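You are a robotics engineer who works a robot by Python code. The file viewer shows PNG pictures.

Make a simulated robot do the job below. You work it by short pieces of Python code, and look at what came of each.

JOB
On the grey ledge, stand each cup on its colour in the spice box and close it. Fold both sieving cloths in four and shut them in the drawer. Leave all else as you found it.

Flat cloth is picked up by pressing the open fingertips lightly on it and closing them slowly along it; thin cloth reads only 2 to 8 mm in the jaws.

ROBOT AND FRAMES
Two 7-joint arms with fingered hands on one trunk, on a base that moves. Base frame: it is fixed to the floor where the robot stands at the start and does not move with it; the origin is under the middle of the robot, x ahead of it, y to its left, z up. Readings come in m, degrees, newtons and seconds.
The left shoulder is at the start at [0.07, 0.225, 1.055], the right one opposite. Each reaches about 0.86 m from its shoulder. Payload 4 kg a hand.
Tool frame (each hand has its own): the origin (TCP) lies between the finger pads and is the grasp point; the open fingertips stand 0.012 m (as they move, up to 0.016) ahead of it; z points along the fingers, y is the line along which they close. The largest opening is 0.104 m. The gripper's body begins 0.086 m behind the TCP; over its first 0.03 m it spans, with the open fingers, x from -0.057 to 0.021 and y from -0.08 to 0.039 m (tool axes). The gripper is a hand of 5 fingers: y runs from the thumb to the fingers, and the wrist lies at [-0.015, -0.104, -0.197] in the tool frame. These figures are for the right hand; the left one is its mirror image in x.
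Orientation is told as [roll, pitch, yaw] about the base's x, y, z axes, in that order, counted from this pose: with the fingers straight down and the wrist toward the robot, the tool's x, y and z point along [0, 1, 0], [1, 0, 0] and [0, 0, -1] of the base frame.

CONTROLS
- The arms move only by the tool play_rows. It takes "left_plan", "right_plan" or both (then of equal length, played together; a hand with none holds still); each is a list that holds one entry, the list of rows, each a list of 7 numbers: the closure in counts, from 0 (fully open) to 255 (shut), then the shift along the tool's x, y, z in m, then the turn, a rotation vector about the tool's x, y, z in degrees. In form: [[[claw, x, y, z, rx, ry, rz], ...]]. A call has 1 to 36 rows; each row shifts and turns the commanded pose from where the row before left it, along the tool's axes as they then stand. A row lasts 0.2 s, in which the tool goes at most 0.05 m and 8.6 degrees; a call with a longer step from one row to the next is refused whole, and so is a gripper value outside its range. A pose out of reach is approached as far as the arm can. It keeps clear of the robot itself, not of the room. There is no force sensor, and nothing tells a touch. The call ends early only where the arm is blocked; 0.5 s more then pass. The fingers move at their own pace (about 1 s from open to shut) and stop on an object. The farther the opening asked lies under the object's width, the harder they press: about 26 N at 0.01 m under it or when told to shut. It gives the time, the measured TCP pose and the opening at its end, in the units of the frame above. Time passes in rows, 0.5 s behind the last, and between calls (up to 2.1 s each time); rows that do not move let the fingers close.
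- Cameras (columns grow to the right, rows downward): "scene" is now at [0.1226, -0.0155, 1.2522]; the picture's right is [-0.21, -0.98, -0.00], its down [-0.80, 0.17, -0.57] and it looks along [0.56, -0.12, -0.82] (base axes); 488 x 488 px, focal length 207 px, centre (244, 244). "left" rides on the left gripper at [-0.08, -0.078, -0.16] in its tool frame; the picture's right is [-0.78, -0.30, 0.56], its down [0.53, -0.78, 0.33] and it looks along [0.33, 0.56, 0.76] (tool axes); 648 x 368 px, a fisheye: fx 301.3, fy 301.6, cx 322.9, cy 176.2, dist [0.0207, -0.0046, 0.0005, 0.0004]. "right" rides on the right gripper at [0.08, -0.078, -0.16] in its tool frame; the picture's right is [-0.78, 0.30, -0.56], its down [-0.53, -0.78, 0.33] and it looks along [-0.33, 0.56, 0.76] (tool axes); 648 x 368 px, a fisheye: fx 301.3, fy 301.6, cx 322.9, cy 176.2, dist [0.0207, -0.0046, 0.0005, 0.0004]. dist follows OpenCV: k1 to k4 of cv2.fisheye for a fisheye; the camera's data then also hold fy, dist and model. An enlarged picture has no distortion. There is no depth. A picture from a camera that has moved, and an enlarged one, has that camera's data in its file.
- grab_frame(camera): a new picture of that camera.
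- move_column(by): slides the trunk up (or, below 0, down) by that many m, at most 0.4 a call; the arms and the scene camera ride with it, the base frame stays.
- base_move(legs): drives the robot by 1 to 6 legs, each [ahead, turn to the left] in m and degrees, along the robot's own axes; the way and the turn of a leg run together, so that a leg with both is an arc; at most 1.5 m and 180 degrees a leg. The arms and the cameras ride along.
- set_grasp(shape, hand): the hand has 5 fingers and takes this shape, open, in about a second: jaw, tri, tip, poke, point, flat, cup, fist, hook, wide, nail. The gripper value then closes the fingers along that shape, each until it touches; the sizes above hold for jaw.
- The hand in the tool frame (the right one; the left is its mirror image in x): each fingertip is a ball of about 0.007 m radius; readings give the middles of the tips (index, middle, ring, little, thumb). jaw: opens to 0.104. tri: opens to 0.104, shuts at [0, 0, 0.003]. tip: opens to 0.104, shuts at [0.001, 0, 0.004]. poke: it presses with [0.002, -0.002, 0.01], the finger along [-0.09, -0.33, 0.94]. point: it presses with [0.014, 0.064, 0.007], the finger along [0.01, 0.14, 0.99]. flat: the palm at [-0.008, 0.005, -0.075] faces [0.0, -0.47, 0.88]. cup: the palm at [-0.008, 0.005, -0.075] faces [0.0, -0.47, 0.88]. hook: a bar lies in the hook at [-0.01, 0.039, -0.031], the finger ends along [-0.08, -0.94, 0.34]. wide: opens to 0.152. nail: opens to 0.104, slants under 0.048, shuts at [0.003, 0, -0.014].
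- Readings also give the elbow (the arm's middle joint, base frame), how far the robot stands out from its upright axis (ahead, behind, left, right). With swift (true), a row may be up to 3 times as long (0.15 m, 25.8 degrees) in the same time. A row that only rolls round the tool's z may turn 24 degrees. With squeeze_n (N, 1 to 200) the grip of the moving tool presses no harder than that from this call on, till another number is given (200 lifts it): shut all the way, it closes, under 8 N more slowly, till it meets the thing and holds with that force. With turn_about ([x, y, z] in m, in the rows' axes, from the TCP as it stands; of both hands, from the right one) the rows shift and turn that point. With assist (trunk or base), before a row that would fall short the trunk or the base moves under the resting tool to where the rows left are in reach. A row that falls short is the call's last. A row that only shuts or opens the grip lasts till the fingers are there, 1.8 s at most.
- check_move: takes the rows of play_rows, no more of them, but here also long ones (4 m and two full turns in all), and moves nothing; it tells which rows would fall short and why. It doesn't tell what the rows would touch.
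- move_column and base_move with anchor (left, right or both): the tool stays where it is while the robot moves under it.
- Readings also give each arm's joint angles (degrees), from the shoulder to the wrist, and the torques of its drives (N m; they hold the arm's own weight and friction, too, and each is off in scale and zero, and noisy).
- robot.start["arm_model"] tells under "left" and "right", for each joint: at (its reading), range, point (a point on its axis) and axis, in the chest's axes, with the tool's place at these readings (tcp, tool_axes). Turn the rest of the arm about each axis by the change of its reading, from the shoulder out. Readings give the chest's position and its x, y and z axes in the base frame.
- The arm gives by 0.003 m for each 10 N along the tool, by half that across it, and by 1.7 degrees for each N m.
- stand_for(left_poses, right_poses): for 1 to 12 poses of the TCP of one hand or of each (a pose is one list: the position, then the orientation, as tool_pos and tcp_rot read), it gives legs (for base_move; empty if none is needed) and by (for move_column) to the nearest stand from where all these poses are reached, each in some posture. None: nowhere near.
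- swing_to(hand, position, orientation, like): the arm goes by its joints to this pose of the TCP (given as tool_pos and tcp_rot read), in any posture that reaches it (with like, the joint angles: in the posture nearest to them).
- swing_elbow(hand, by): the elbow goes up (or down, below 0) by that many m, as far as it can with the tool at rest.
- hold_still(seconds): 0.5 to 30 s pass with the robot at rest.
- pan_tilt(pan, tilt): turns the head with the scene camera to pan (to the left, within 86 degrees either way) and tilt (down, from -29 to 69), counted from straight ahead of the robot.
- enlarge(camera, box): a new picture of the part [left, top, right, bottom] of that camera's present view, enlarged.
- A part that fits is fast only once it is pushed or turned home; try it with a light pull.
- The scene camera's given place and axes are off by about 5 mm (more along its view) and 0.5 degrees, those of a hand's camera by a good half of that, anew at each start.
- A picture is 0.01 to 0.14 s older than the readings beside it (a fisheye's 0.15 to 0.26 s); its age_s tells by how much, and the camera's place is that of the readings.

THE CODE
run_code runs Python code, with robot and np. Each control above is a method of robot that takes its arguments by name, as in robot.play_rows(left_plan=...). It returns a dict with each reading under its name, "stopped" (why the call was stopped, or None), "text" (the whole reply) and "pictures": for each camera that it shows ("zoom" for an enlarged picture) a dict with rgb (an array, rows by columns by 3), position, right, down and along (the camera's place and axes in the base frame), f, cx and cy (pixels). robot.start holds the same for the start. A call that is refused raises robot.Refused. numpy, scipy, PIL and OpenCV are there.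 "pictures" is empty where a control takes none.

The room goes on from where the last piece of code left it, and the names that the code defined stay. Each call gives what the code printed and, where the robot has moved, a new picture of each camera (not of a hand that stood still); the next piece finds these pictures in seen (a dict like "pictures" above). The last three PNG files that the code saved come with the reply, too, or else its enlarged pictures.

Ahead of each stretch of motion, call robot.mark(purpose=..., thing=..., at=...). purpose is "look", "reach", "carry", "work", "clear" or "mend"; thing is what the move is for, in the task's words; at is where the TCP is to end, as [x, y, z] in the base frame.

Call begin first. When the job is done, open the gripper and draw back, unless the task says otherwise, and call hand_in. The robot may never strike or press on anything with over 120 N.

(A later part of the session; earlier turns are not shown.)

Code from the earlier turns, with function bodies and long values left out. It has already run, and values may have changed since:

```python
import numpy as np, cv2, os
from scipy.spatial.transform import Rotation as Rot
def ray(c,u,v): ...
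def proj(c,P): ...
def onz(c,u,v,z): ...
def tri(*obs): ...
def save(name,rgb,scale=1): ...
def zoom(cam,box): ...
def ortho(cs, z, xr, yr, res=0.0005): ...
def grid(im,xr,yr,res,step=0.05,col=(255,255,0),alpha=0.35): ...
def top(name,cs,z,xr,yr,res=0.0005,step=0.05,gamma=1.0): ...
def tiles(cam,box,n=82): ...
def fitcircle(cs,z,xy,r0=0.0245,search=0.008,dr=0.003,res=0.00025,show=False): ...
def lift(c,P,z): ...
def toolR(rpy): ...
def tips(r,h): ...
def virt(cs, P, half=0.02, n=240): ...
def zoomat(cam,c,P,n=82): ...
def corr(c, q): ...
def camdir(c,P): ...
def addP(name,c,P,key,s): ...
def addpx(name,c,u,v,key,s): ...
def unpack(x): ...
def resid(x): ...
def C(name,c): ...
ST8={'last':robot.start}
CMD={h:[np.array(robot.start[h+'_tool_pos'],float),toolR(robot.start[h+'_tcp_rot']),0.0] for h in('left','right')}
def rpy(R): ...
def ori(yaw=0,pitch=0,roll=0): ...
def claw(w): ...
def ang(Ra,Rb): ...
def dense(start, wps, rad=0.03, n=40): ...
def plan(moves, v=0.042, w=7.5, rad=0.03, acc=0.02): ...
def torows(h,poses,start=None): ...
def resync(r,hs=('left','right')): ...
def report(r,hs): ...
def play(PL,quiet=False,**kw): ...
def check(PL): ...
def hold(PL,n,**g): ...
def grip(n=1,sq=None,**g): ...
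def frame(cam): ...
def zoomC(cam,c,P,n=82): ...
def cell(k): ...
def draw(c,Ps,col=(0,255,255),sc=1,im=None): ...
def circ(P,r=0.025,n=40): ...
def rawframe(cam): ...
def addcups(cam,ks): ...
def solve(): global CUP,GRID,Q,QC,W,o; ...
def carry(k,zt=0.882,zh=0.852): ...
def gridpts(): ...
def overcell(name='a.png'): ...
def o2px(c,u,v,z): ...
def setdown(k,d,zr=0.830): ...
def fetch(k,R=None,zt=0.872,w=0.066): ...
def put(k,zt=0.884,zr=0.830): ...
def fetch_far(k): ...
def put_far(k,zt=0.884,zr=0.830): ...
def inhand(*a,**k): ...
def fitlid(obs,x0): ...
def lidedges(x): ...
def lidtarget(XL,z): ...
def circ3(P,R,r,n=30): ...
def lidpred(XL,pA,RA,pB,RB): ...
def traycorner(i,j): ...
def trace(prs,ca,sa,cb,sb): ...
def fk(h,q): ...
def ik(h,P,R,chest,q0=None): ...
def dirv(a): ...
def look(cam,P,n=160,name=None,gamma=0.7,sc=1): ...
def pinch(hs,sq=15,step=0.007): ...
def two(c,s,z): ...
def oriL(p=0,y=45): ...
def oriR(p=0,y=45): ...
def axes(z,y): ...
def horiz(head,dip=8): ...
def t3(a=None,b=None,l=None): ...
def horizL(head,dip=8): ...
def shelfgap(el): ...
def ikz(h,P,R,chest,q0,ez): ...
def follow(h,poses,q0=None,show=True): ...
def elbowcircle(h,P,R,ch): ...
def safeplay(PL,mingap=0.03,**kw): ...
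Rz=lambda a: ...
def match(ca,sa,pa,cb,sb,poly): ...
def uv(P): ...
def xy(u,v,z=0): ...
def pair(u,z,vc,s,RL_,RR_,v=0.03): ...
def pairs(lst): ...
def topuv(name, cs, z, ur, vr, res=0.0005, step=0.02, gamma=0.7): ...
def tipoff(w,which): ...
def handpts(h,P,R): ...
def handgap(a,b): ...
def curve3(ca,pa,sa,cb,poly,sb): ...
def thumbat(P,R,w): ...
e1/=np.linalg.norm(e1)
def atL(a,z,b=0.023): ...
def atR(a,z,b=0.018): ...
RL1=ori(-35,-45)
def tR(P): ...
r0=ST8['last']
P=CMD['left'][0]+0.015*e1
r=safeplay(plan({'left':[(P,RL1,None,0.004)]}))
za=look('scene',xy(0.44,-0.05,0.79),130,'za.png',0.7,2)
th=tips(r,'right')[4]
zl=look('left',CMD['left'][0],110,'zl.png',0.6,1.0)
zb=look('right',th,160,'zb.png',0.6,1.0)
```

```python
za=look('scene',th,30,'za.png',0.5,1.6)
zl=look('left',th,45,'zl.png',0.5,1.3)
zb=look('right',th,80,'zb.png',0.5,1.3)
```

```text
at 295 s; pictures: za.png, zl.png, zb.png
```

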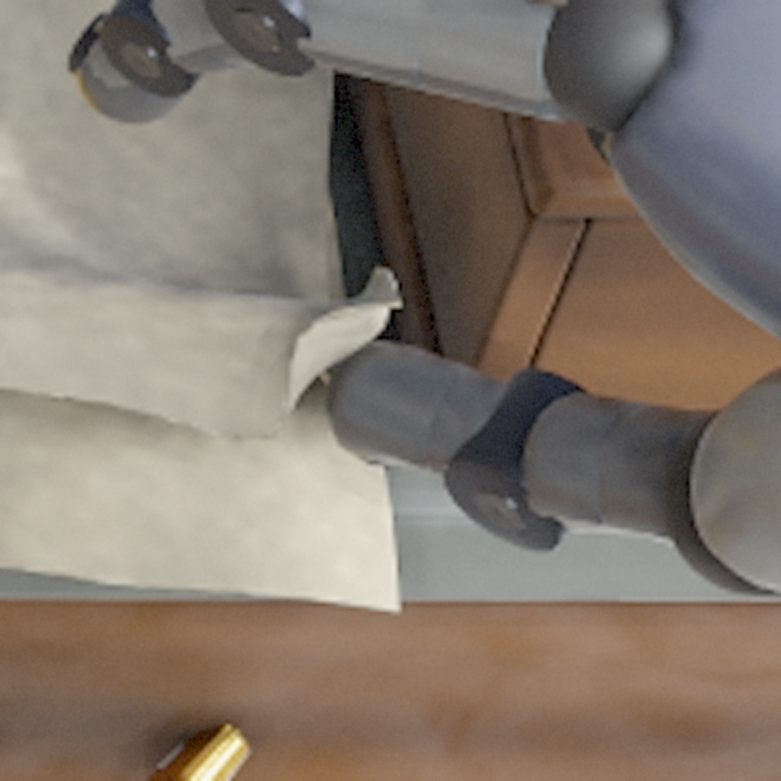

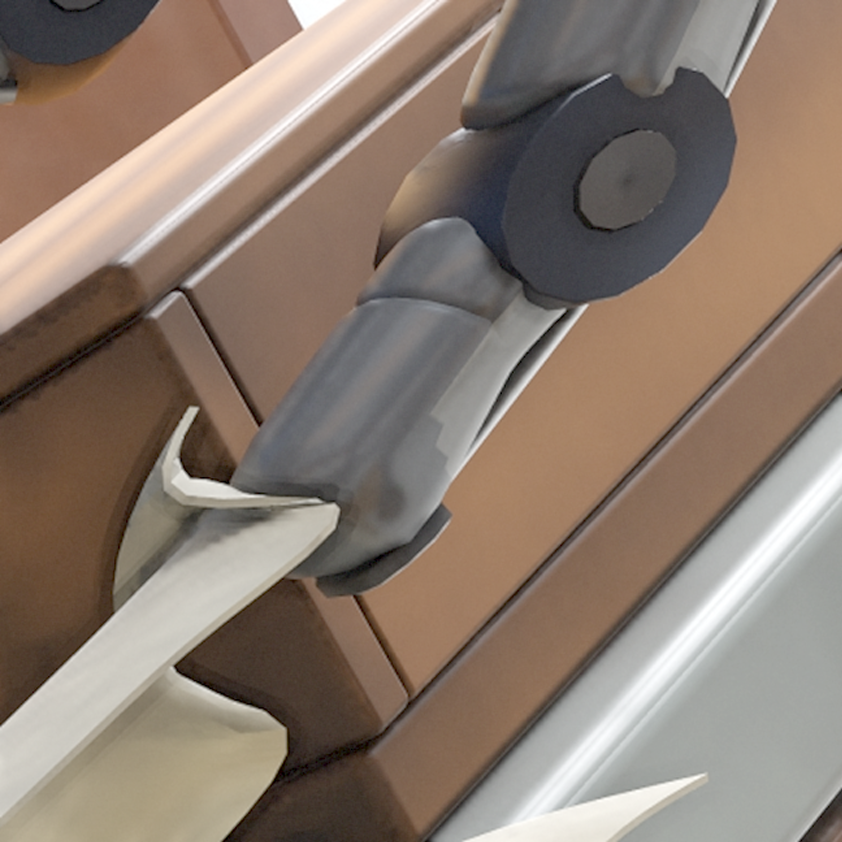

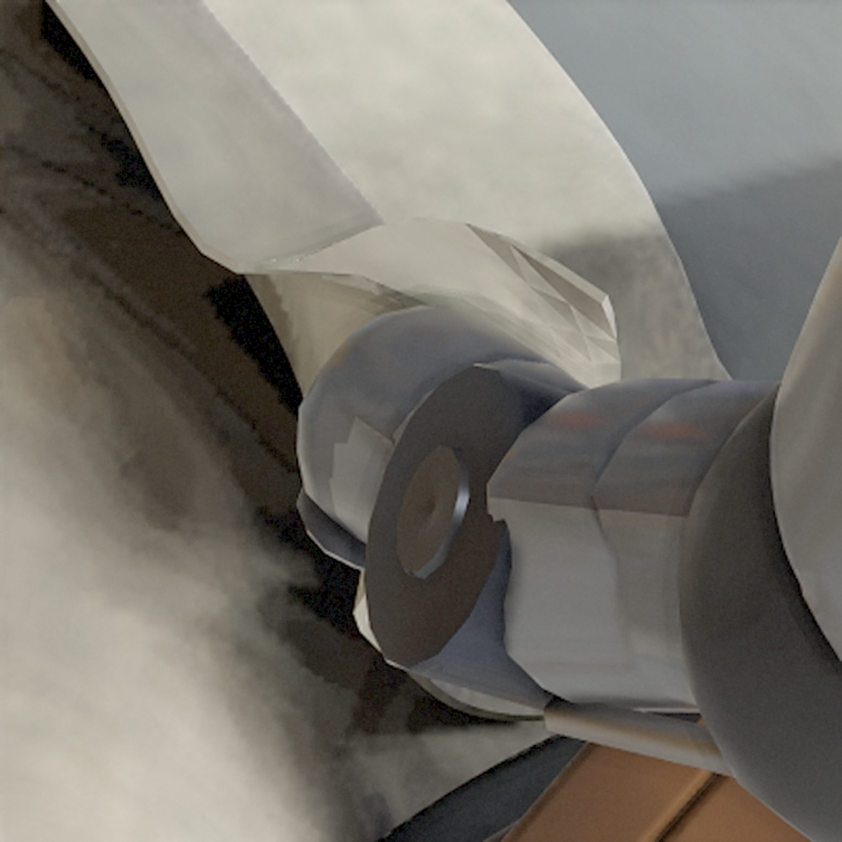

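```python
r=robot.set_grasp(shape='jaw',hand='right');ST8['last']=r;CMD['right'][2]=0
for h in ('left','right'): print(h,np.round(np.array(r[h+'_joint torques'])-np.array(r0[h+'_joint torques']),2),r[h+'_fingertips'],r[h+'_tool_pos'])
za=look('scene',xy(0.44,-0.05,0.79),130,'za.png',0.7,2)
th=tips(r,'right')[4]
zl=look('left',xy(0.44,-0.05,0.80),300,'zl.png',0.6,1.2)
zb=look('right',th,260,'zb.png',0.6,1.2)
```

```text
left [ 1.21  6.31  4.82 -4.31 -0.43 -1.74 -0.39] [[-0.0133, 0.0058, 0.0043], [0.0083, 0.0006, 0.0036], [0.0258, -0.0037, -0.0648], [0.0365, -0.0054, -0.0708], [-0.0035, -0.0046, 0.0029]] [0.4288, 0.1062, 0.8131]
right [-2.31  6.9   1.24 -4.   -0.33 -1.46 -0.57] [[0.0055, 0.0584, 0.0022], [-0.0112, 0.0579, 0.0042], [-0.0278, 0.0499, 0.0018], [-0.0432, 0.0485, -0.0149], [0.0085, -0.0428, 0.0048]] [0.4127, -0.1369, 0.8445]
at 297 s; pictures: scene, right, left, za.png, zl.png, zb.png
```

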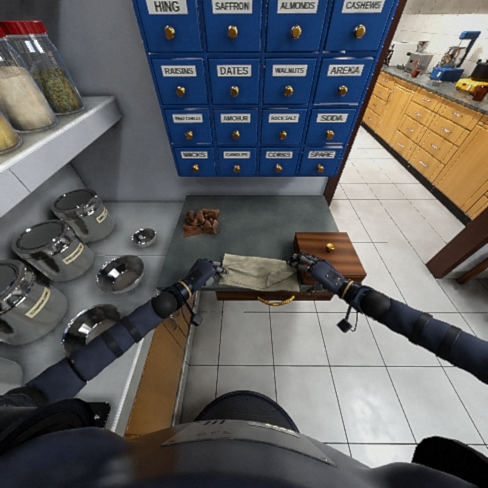

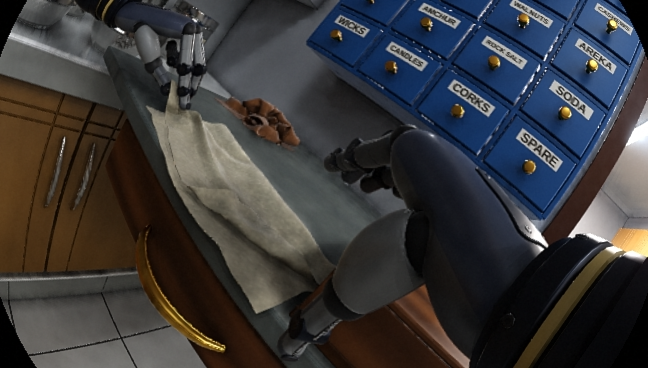

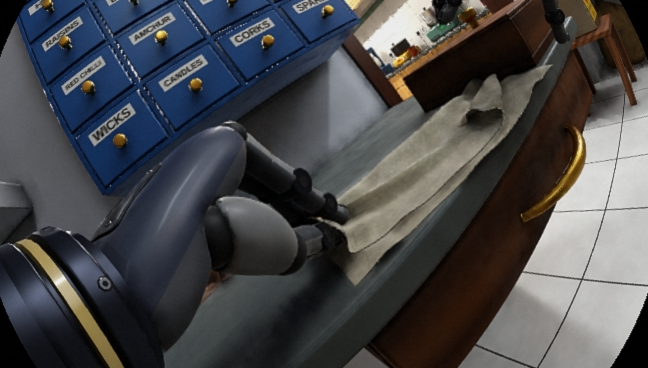

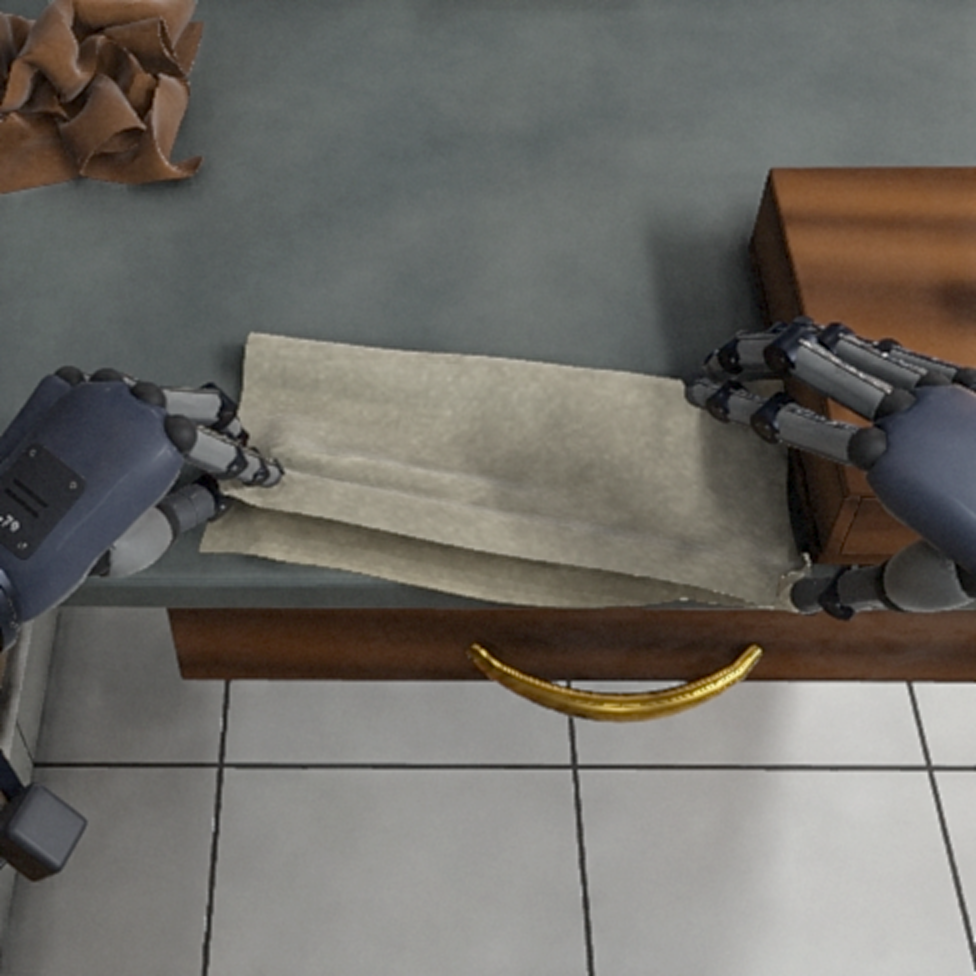

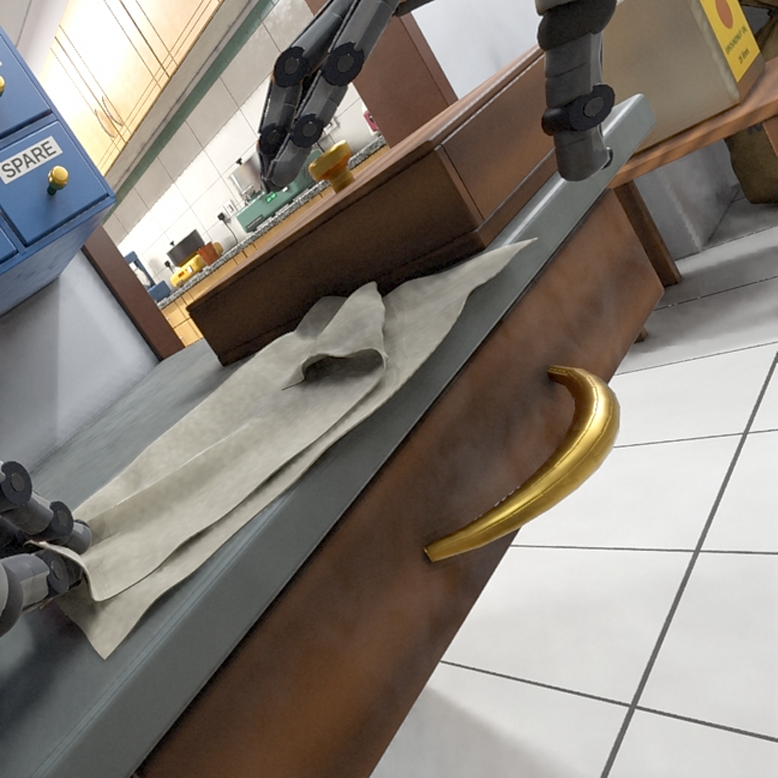

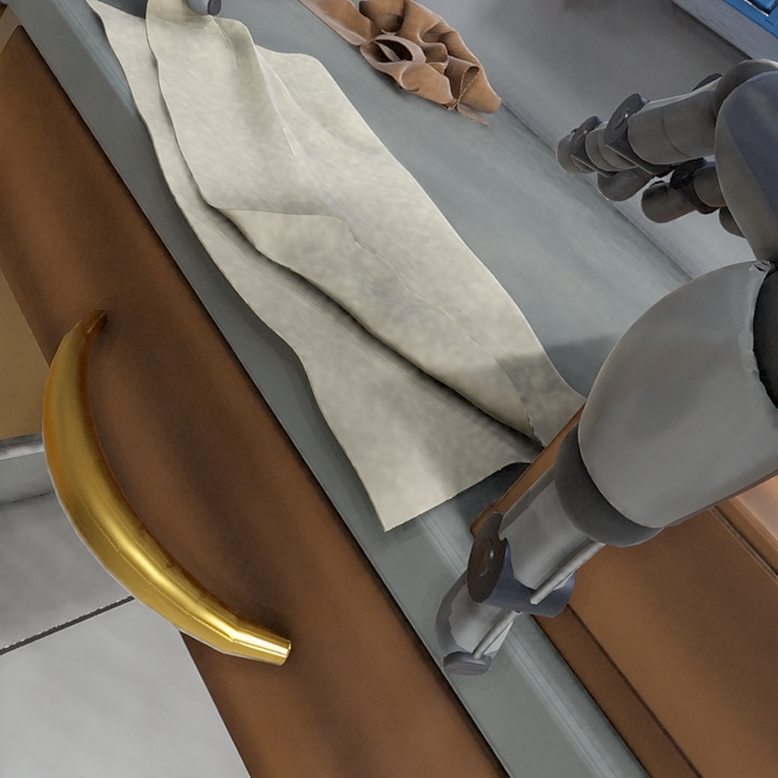

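```python
r=robot.grab_frame(camera='scene')
print(r['text'][:1500])
za=look('scene',xy(0.45,-0.08,0.79),100,'za.png',0.7,2)
zl=look('left',xy(0.44,-0.11,0.80),130,'zl.png',0.6,1.5)
zb=look('right',xy(0.44,-0.11,0.80),220,'zb.png',0.6,1.5)
```

```text
taken
at 297 s; pictures: za.png, zl.png, zb.png
```

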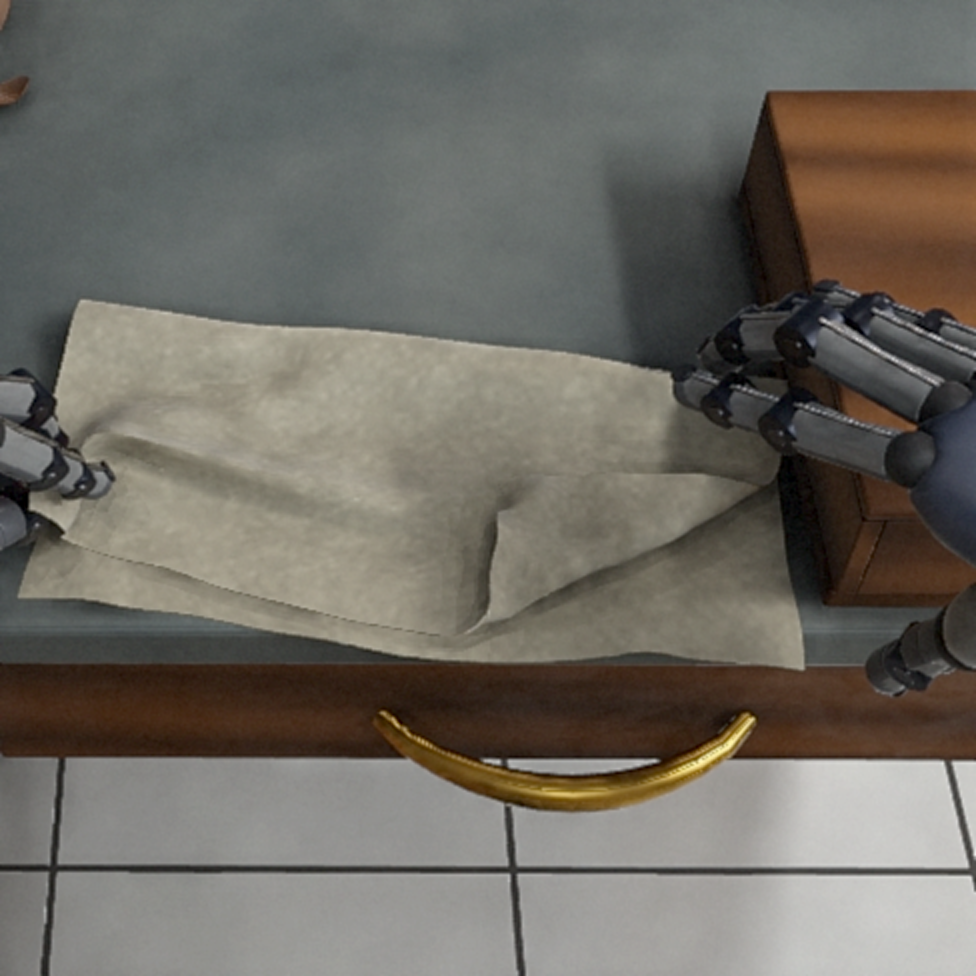

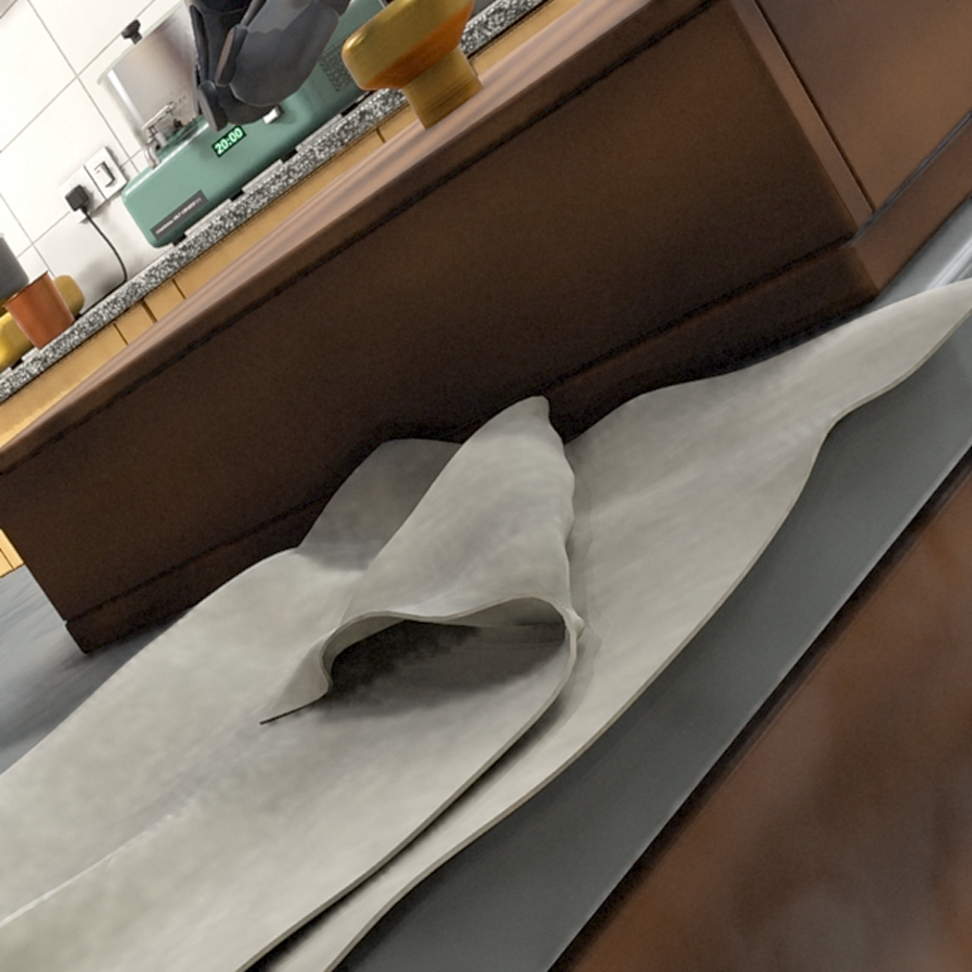

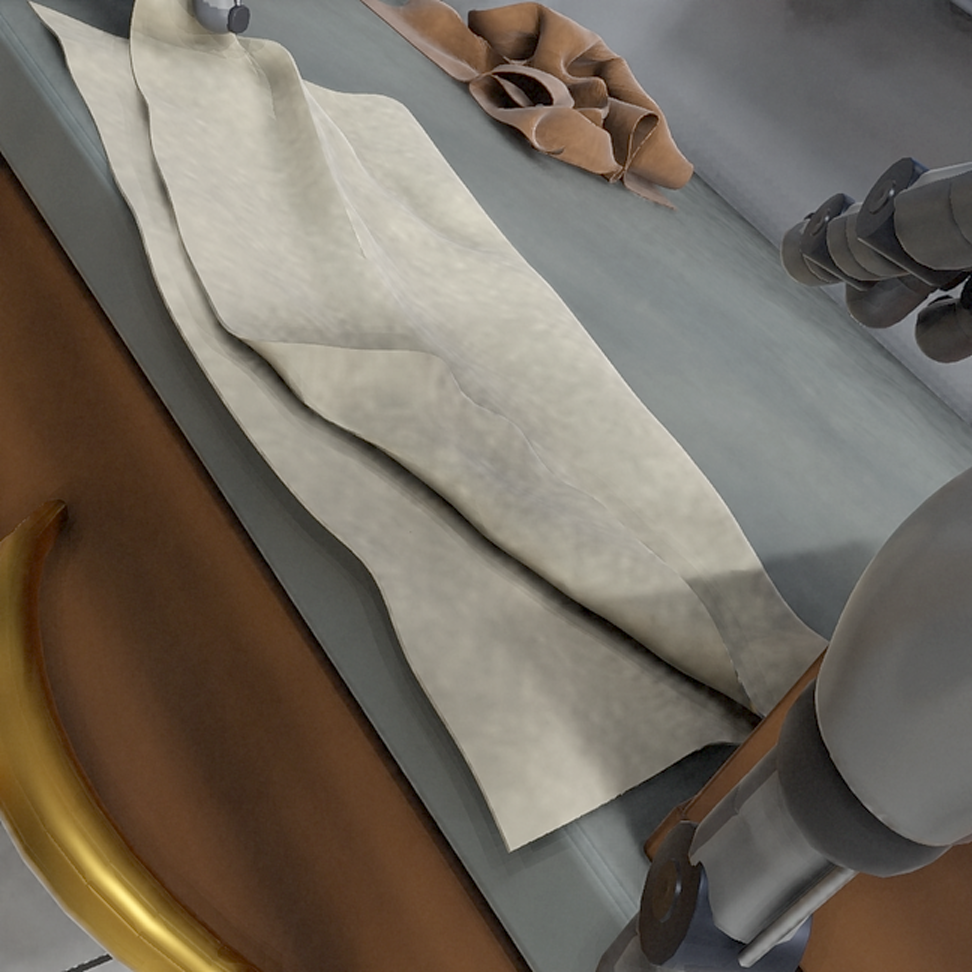

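```python
print('arch');h=curve3(za,[(497,513),(496,540),(492,565),(489,590),(487,612)],2,zl,[(330,690),(325,655),(345,622),(390,611),(440,615),(480,605),(520,597),(555,602),(575,625),(572,660),(555,700)],1.5)
for p in [(260,722),(328,690)]:
    for z in (0.789,0.792):
        X=onz(zl,p[0]/1.5,p[1]/1.5,z);print(p,z,uv(X),np.array(proj(za,X))*2,np.array(proj(zb,X))*1.5)
for p in [(775,485),(460,634),(525,475),(700,473)]:
    print(p,uv(onz(za,p[0]/2,p[1]/2,0.795)))
z2=look('scene',xy(0.44,-0.09,0.795),40,'z2.png',0.8,2)
```

```text
arch
(497, 513) [ 0.4339 -0.0806] 0.797 0.0012
(496, 540) [ 0.4206 -0.0783] 0.8018 0.0
(492, 565) [ 0.4113 -0.0764] 0.8002 0.0
(489, 590) [ 0.4021 -0.0749] 0.7986 0.0
(487, 612) [ 0.394  -0.0737] 0.7974 0.0
(260, 722) 0.789 [ 0.4527 -0.0828] [499.4092 485.2304] [491.4031 417.1035]
(260, 722) 0.792 [ 0.4451 -0.0749] [479.8531 497.8128] [460.3972 385.8147]
(328, 690) 0.789 [ 0.4412 -0.0873] [513.7476 511.561 ] [469.722  427.8435]
(328, 690) 0.792 [ 0.434  -0.0792] [493.5653 523.4872] [437.9345 394.9149]
(775, 485) [ 0.4495 -0.1833]
(460, 634) [ 0.3866 -0.0641]
(525, 475) [ 0.4532 -0.0918]
(700, 473) [ 0.4546 -0.1564]
at 297 s; pictures: z2.png
```

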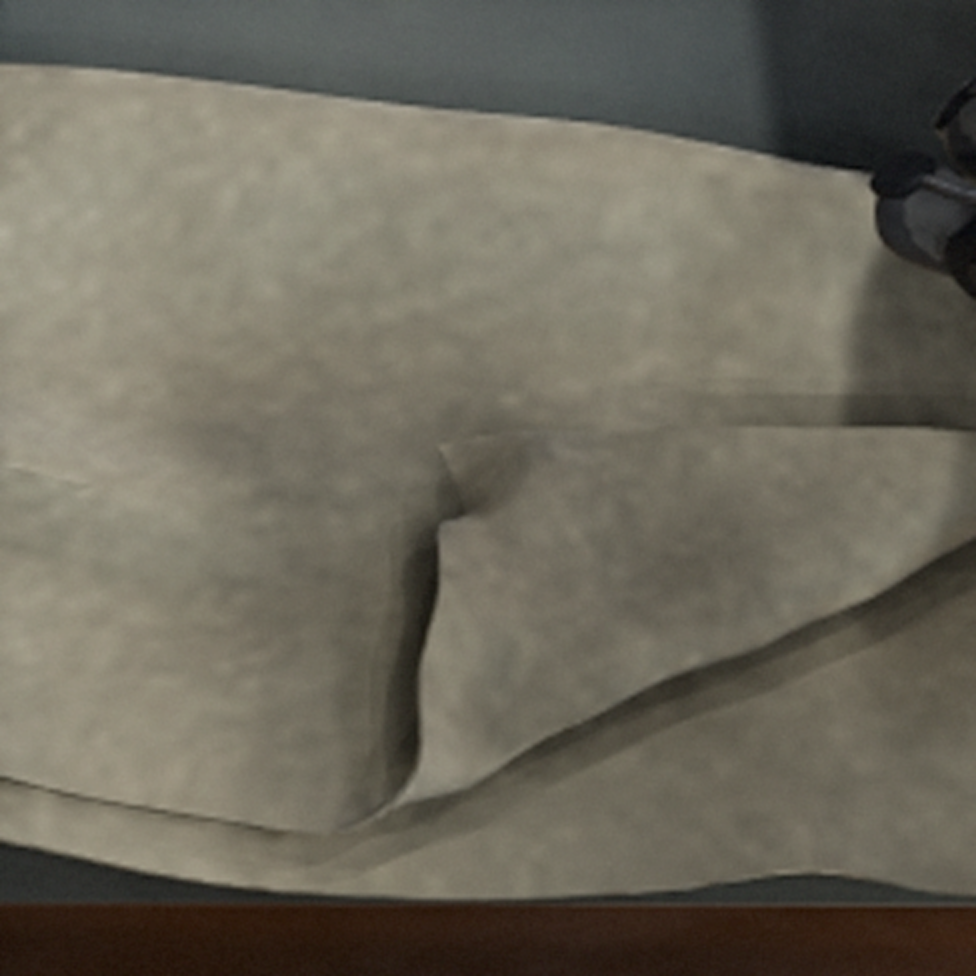

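```python
R1=ori(76,8)
def fingat(P,R,w): return P-R@tipoff(w,'finger')
wp=[(fingat(xy(0.426,-0.075,0.85),ori(68,-8),0.045),ori(68,-8),claw(0.04),None),
    (fingat(xy(0.426,-0.058,0.812),R1,0.04),R1,claw(0.04),0.02),
    (fingat(xy(0.425,-0.061,0.7985),R1,0.04),R1,claw(0.04),0.008),
    (fingat(xy(0.417,-0.091,0.7985),R1,0.026),R1,claw(0.026),0.006)]
PL=plan({'right':wp},rad=0.006);print(len(PL['right']))
print(robot.check_move(right_plan=[torows('right',PL['right'])])['text'][:700])
o=follow('right',PL['right'],show=False);print(np.round(o[-1][0]),np.round(o[-1][1],2))
for w_ in wp: print(np.round(uv(w_[0]),3),round(w_[0][2],4))
```

```text
17
every row is in reach
right fingertips at the last pose, as now bent (base frame): [[0.426, -0.021, 0.793], [0.443, -0.025, 0.792], [0.458, -0.028, 0.796], [0.474, -0.031, 0.815], [0.404, -0.138, 0.812]]
[ 101.   18. -145.   89.  -35.   16.  127.] [ 0.28 -0.32  1.25]
[ 0.413 -0.102] 0.8499
[ 0.418 -0.083] 0.8197
[ 0.417 -0.086] 0.8062
[ 0.411 -0.109] 0.8052
at 297 s; pictures: scene
```

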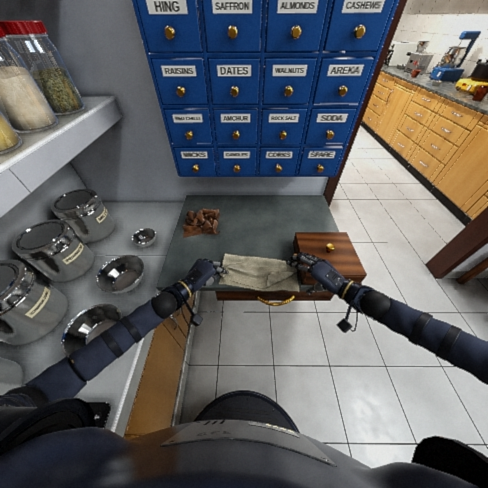

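```python
robot.mark(purpose='mend',thing='beige sieving cloth',at=list(map(float,wp[-1][0])))
r=robot.set_grasp(shape='tri',hand='right');ST8['last']=r;CMD['right'][2]=0
print(r['left_tool_pos'],r['left_fingertips'])
r=play(PL,squeeze_n=5)
print(r['right_elbow'],r['right_joint angles'],[ (np.round(uv(t),3),round(t[2],4)) for t in tips(r,'right')])
P0=CMD['right'][0]
za=look('scene',P0,60,'za.png',0.7,1.6)
zl=look('left',P0,110,'zl.png',0.6,1.3)
zb=look('right',P0,200,'zb.png',0.6,1.3)
```

```text
[0.4307, 0.1122, 0.8123] [[-0.0124, 0.0059, 0.0053], [0.0091, -0.0009, 0.0036], [0.0248, -0.005, -0.0626], [0.0372, -0.0063, -0.0687], [-0.0038, -0.0025, 0.0028]]
  right pos [ 0.4178 -0.0782  0.8042] rot [0.0, 7.8, 75.9] err mm [ 0.   1.4 -1. ] w 0.029 t 302.1
[0.286, -0.309, 1.253] [102.1, 16.5, -147.2, 88.5, -26.6, 14.5, 120.5] [(array([ 0.408, -0.087]), np.float64(0.7975)), (array([ 0.426, -0.091]), np.float64(0.7992)), (array([ 0.434, -0.115]), np.float64(0.8613)), (array([ 0.446, -0.119]), np.float64(0.8663)), (array([ 0.405, -0.127]), np.float64(0.8056))]
at 302 s; pictures: scene, right, za.png, zl.png, zb.png
```

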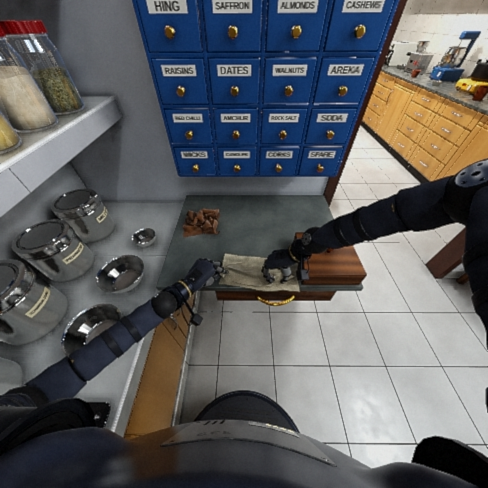

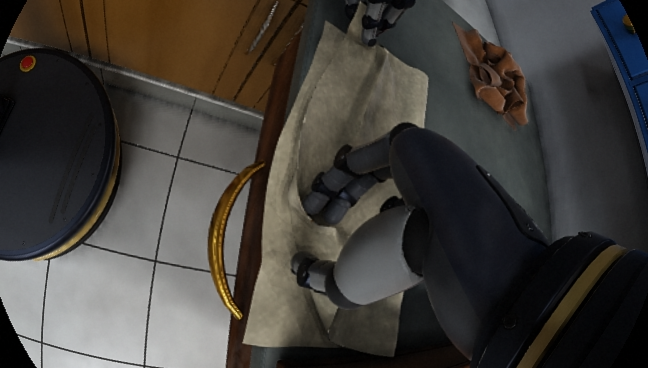

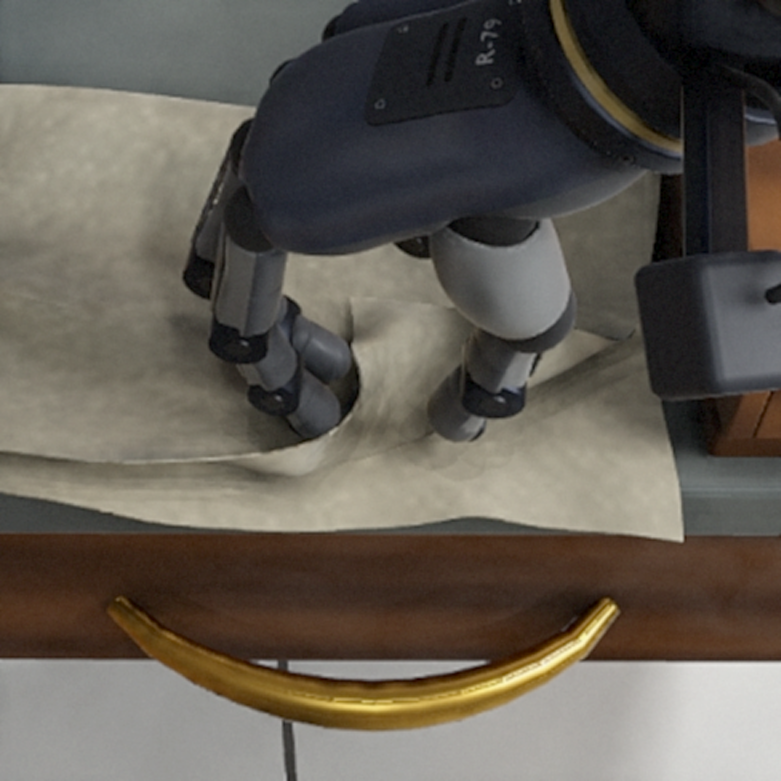

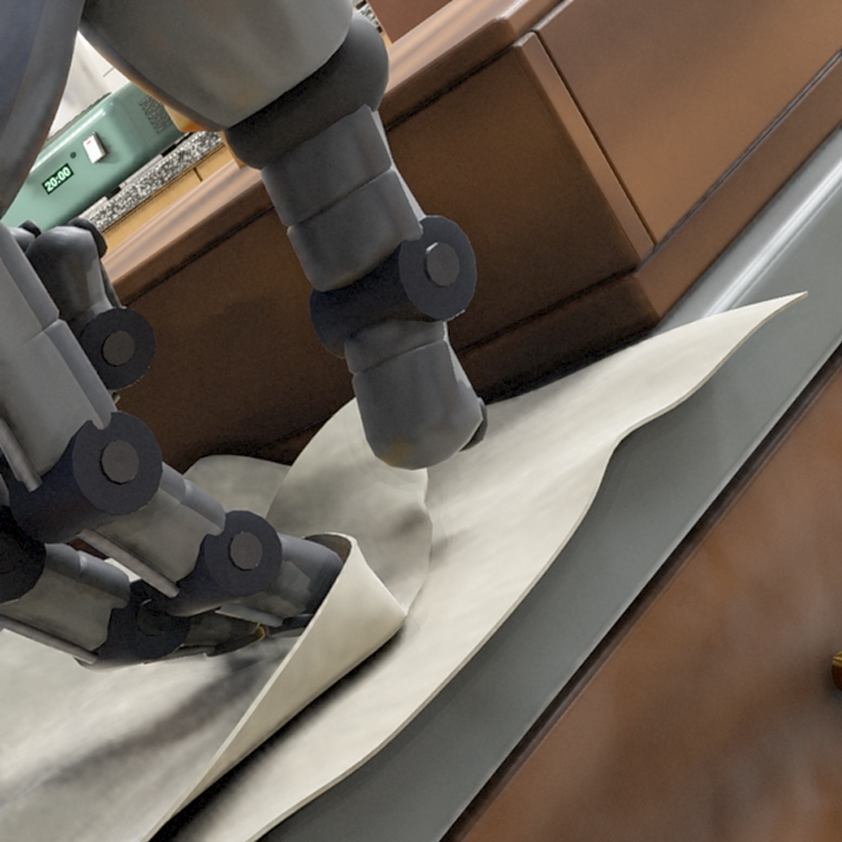

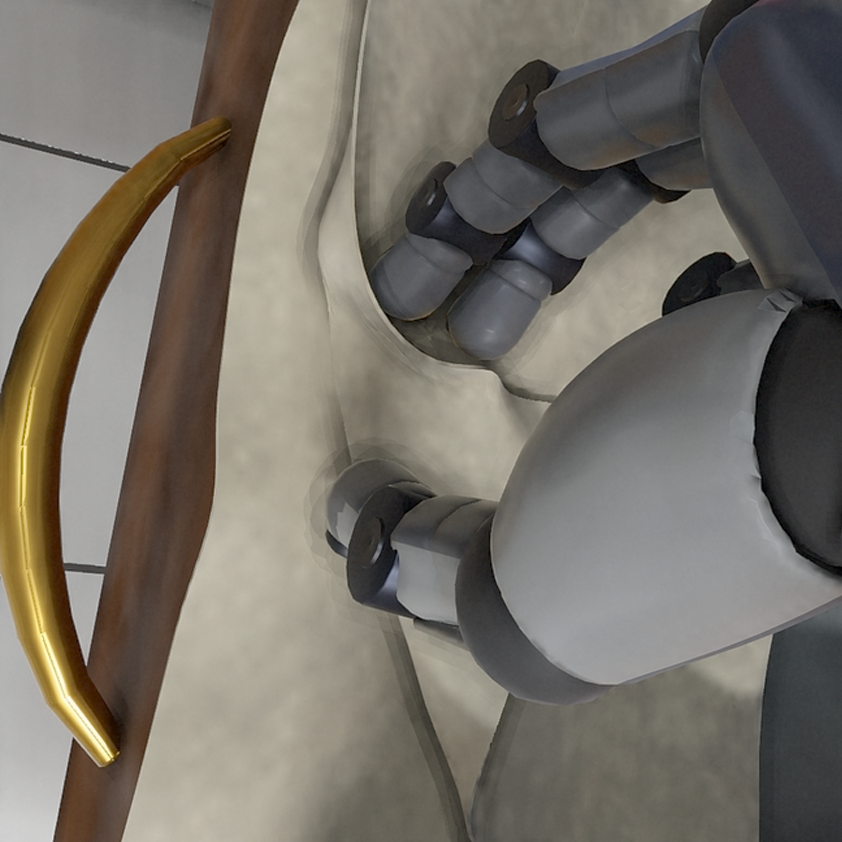

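```python
R2=ori(42,-2)
wr=[(fingat(xy(0.421,-0.112,0.7985),ori(60,4),0.03),ori(60,4),claw(0.03),0.008),(fingat(xy(0.420,-0.138,0.7985),R2,0.032),R2,claw(0.032),0.008)]
PL=plan({'right':wr,'left':[(CMD['left'][0]-0.011*e1,RL1,None,0.003)]},rad=0.006);print(len(PL['right']))
robot.mark(purpose='mend',thing='beige sieving cloth',at=list(map(float,wr[-1][0])))
a={h+'_plan':[torows(h,P)] for h,P in PL.items()};print(robot.check_move(**a)['text'][:300])
r=play(PL)
print(r['right_elbow'],r['right_joint angles'],[ (np.round(uv(t),3),round(t[2],4)) for t in tips(r,'right')])
P0=CMD['right'][0]
za=look('scene',P0,60,'za.png',0.7,1.6)
zl=look('left',P0,110,'zl.png',0.6,1.3)
zb=look('right',P0,200,'zb.png',0.6,1.3)
```

```text
25
every row is in reach
left fingertips at the last pose, as now bent (base frame): [[0.43, 0.088, 0.813], [0.437, 0.108, 0.809], [0.405, 0.15, 0.853], [0.408, 0.163, 0.857], [0.428, 0.099, 0.808]]
right fingertips at the last pose, as now bent (base frame): [[0.42, -0.103, 0.798], [0.433, -0.115, 0.7
  right pos [ 0.4271 -0.1142  0.8025] rot [3.2, 1.1, 54.2] err mm [15.5  8.9  0.8] w 0.0337 t 307.9
  left pos [0.4308 0.1018 0.8121] rot [0.1, -45.2, -35.2] err mm [ 0.5  1.  -0.9] w 0.0 t 307.9
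[0.267, -0.366, 1.241] [100.6, 27.1, -146.3, 94.2, -66.6, 2.6, 171.0] [(array([ 0.426, -0.121]), np.float64(0.7987)), (array([ 0.439, -0.133]), np.float64(0.7983)), (array([ 0.436, -0.167]), np.float64(0.8558)), (array([ 0.444, -0.175]), np.float64(0.863)), (array([ 0.403, -0.163]), np.float64(0.8006))]
at 308 s; pictures: scene, right, left, za.png, zl.png, zb.png
```

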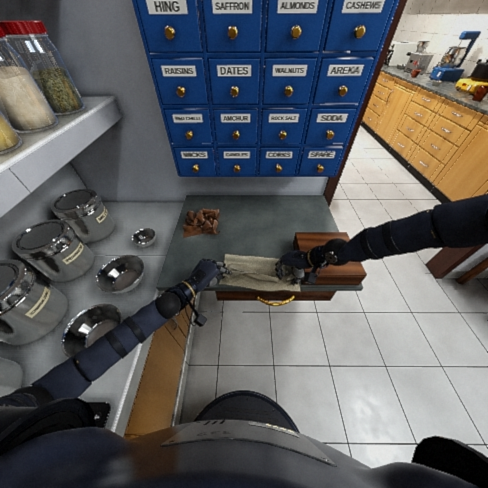

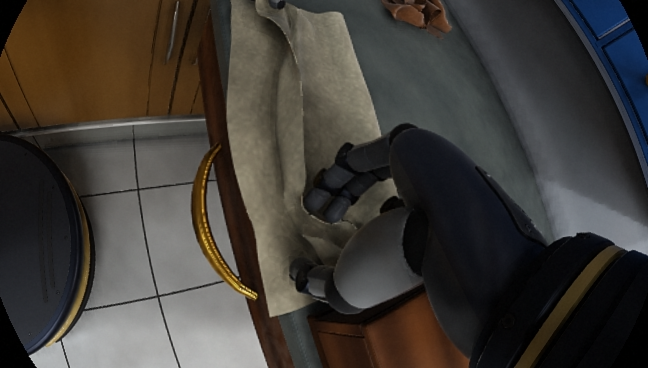

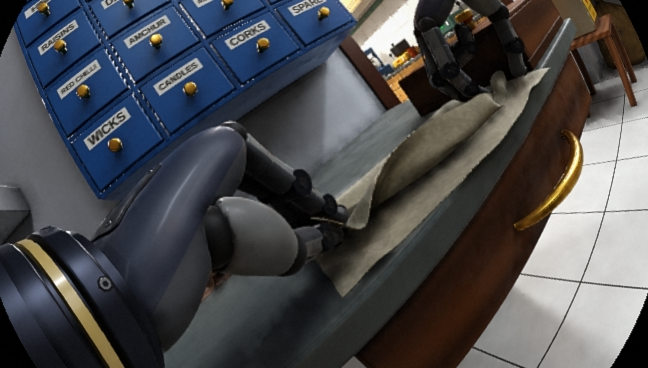

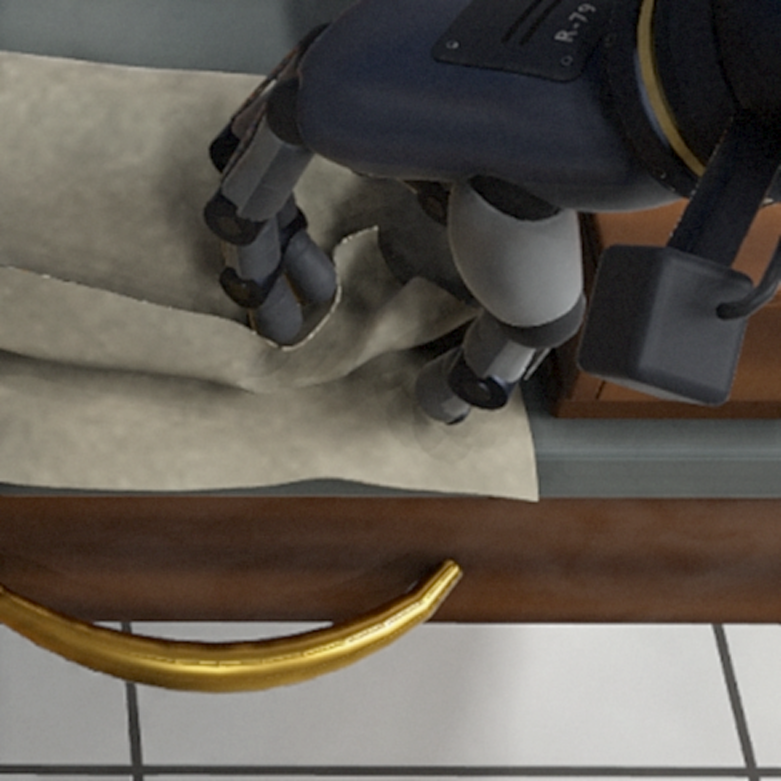

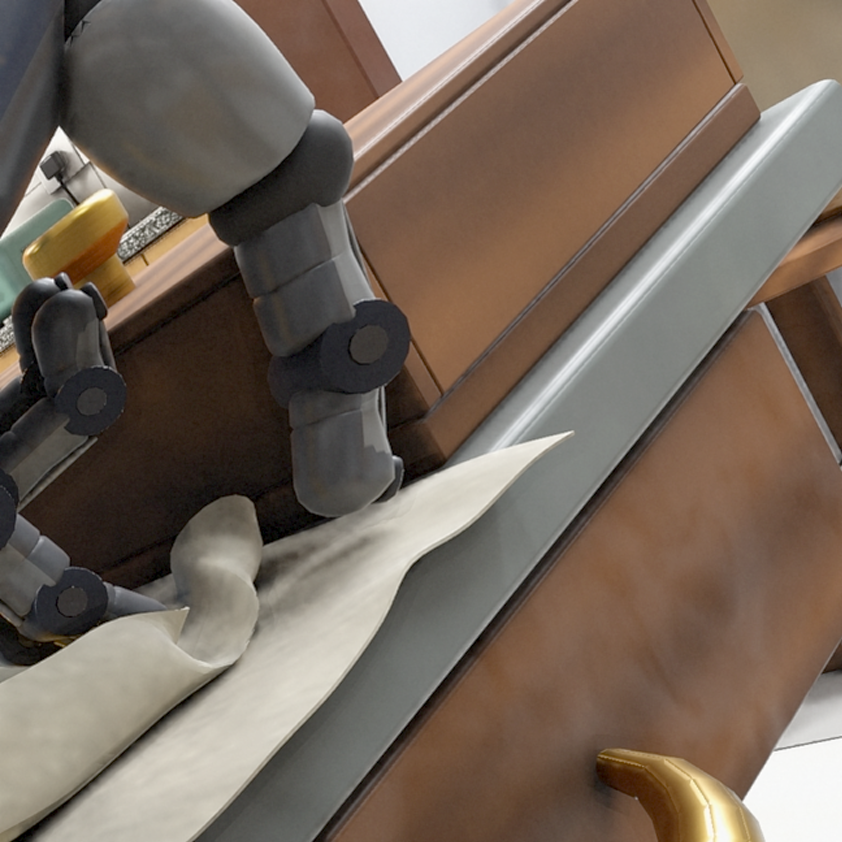

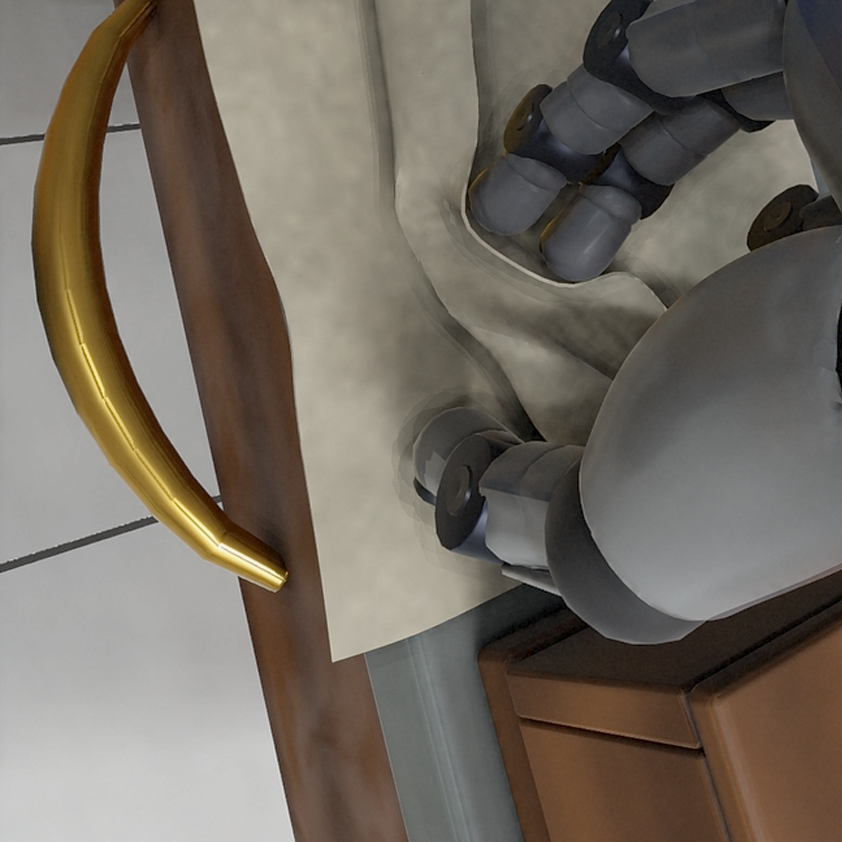

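```python
resync(r,('right',))
print([j['range'] for j in robot.start['arm_model']['right']['joints']] if 'joints' in robot.start['arm_model']['right'] else robot.start['arm_model']['right'])
```

```text
{'at': [17.28, 51.0, 1.54, 132.45, 48.64, -99.53, 31.25], 'range': [[-66.0, 170.0], [-23.0, 147.0], [-147.0, 147.0], [2.0, 144.0], [-164.0, 164.0], [-115.0, 115.0], [-172.0, 172.0]], 'point': [[0.0699, -0.1549, 0.0001], [0.0699, -0.2249, 0.0001], [0.0884, -0.3019, -0.0594], [0.1505, -0.4817, -0.1918], [0.223, -0.4426, -0.133], [0.3439, -0.3346, 0.0018], [0.377, -0.3347, -0.0421]], 'axis': [[0.0, -1.0, 0.0001], [-0.9548, 0.0, -0.2972], [0.187, -0.7772, -0.6008], [-0.2565, -0.629, 0.7339], [0.5734, 0.5122, 0.6394], [0.4145, -0.8546, 0.3128], [0.6019, -0.0004, -0.7985]], 'slides': [False, False, False, False, False, False, False], 'tcp': [0.4483, -0.3197, -0.1954], 'tool_axes': [[-0.0002, 1.0, -0.0006], [1.0, 0.0002, 0.0002], [0.0002, -0.0006, -1.0]]}
at 308 s; pictures: none, as the robot has not moved
```

```python
ch=np.array(r['chest position']);q=np.array(r['right_joint angles']);P,R=CMD['right'][:2]
for ez in np.arange(1.24,1.06,-0.015):
    q,e,el=ikz('right',P,R,ch,q,ez);print(round(ez,3),np.round(q),round(e,1),np.round(el,3))
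print('other branch')
q=np.array([60,60,-100,95,60,-10,20.])
for ez in np.arange(1.25,1.06,-0.02):
    q,e,el=ikz('right',P,R,ch,q,ez);print(round(ez,3),np.round(q),round(e,1),np.round(el,3))
print('follow to pitched poses')
tg=[(xy(0.405,-0.145,0.812),ori(54,-15),0),(xy(0.40,-0.15,0.812),ori(45,-30),0),(xy(0.397,-0.15,0.812),ori(30,-42),0)]
follow('right',tg);
```

```text
1.24 [ 100.   27. -146.   94.  -68.    3.  172.] 0.0 [ 0.267 -0.366  1.24 ]
1.225 [ 100.   27. -146.   94.  -68.    3.  172.] 0.0 [ 0.267 -0.367  1.24 ]
1.21 [ 100.   27. -146.   94.  -68.    3.  172.] 0.1 [ 0.267 -0.367  1.24 ]
1.195 [ 100.   27. -146.   94.  -68.    3.  172.] 0.1 [ 0.267 -0.367  1.24 ]
1.18 [ 100.   27. -146.   94.  -68.    3.  172.] 0.1 [ 0.267 -0.367  1.239]
1.165 [ 100.   28. -146.   94.  -68.    3.  172.] 0.2 [ 0.267 -0.367  1.239]
1.15 [ 100.   28. -146.   94.  -68.    3.  172.] 0.2 [ 0.266 -0.368  1.239]
1.135 [ 100.   28. -146.   94.  -68.    3.  172.] 0.2 [ 0.266 -0.368  1.239]
1.12 [ 100.   28. -146.   94.  -68.    3.  172.] 0.3 [ 0.266 -0.368  1.239]
1.105 [ 100.   28. -146.   94.  -68.    3.  172.] 0.3 [ 0.266 -0.368  1.239]
1.09 [ 100.   28. -145.   94.  -68.    3.  172.] 0.3 [ 0.266 -0.368  1.238]
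1.075 [ 100.   28. -145.   94.  -68.    3.  172.] 0.4 [ 0.266 -0.368  1.238]
other branch
1.25 [ 101.   27. -147.   94.  121.   -2.  -16.] 0.0 [ 0.268 -0.363  1.243]
1.23 [  98.   30. -142.   94.   99.   -6.    3.] 0.0 [ 0.262 -0.378  1.23 ]
1.21 [  94.   34. -135.   94.   91.  -11.    6.] 0.0 [ 0.253 -0.396  1.21 ]
1.19 [  90.   37. -128.   94.   87.  -17.    5.] 0.0 [ 0.244 -0.41   1.19 ]
1.17 [  85.   39. -120.   94.   84.  -21.    4.] 0.0 [ 0.235 -0.421  1.17 ]
1.15 [  80.   41. -112.   94.   81.  -26.    3.] 0.0 [ 0.226 -0.429  1.15 ]
1.13 [  75.   43. -105.   94.   79.  -30.    1.] 0.0 [ 0.216 -0.434  1.13 ]
1.11 [ 69.  43. -97.  94.  76. -35.  -1.] 0.0 [ 0.207 -0.437  1.11 ]
1.09 [ 63.  44. -89.  94.  74. -39.  -3.] 0.0 [ 0.197 -0.438  1.09 ]
1.07 [ 58.  43. -81.  94.  72. -43.  -5.] 0.0 [ 0.187 -0.436  1.07 ]
follow to pitched poses
[ 0.414 -0.116  0.812] [  98.   36. -147.  103.  -61.  -17.  154.] [ 0.24 -0.41  1.22]  err 0.0
[ 0.41  -0.121  0.812] [  87.   44. -142.  106.  -63.  -35.  148.] [ 0.22 -0.44  1.17]  err 0.0
[ 0.407 -0.121  0.812] [  75.   43. -136.  108.  -57.  -60.  138.] [ 0.21 -0.44  1.12]  err 0.0
at 308 s; pictures: none, as the robot has not moved
```

```python
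CMD['right'][2]=claw(0.033)
P=CMD['right'][0];Rn=ori(55,-3)
P2=P+np.array([0.001,0.0,-0.0003])
n=5;PL={'right':[]}
from scipy.spatial.transform import Slerp
sl=Slerp([0,1],Rot.from_matrix([CMD['right'][1],Rn]))
for k in range(1,n+1): PL['right'].append((P+(P2-P)*k/n,sl(k/n).as_matrix(),claw(0.033*(1-k/n))))
PL['right']+= [PL['right'][-1]]
r=play(PL,squeeze_n=5)
print(r['right_joint angles'],r['right_fingertips'],[ (np.round(uv(t),3),round(t[2],4)) for t in tips(r,'right')])
P0=CMD['right'][0]
za=look('scene',P0,60,'za.png',0.7,1.6)
zl=look('left',P0,110,'zl.png',0.6,1.3)
zb=look('right',P0,200,'zb.png',0.6,1.3)
```

```text
right pos [ 0.43   -0.1146  0.8027] rot [2.1, -1.1, 55.1] err mm [ 1.9 -0.4  0.5] w 0.0 t 309.7
[100.0, 28.2, -146.0, 94.5, -68.0, 0.5, 169.6] [[0.0085, 0.0055, 0.0049], [-0.0081, 0.004, 0.0037], [-0.0255, -0.0072, -0.0547], [-0.0356, -0.0076, -0.0607], [0.0, -0.0124, 0.0035]] [(array([ 0.417, -0.135]), np.float64(0.7982)), (array([ 0.429, -0.147]), np.float64(0.7988)), (array([ 0.437, -0.169]), np.float64(0.8563)), (array([ 0.445, -0.176]), np.float64(0.8619)), (array([ 0.413, -0.155]), np.float64(0.799))]
at 310 s; pictures: scene, right, za.png, zl.png, zb.png
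```

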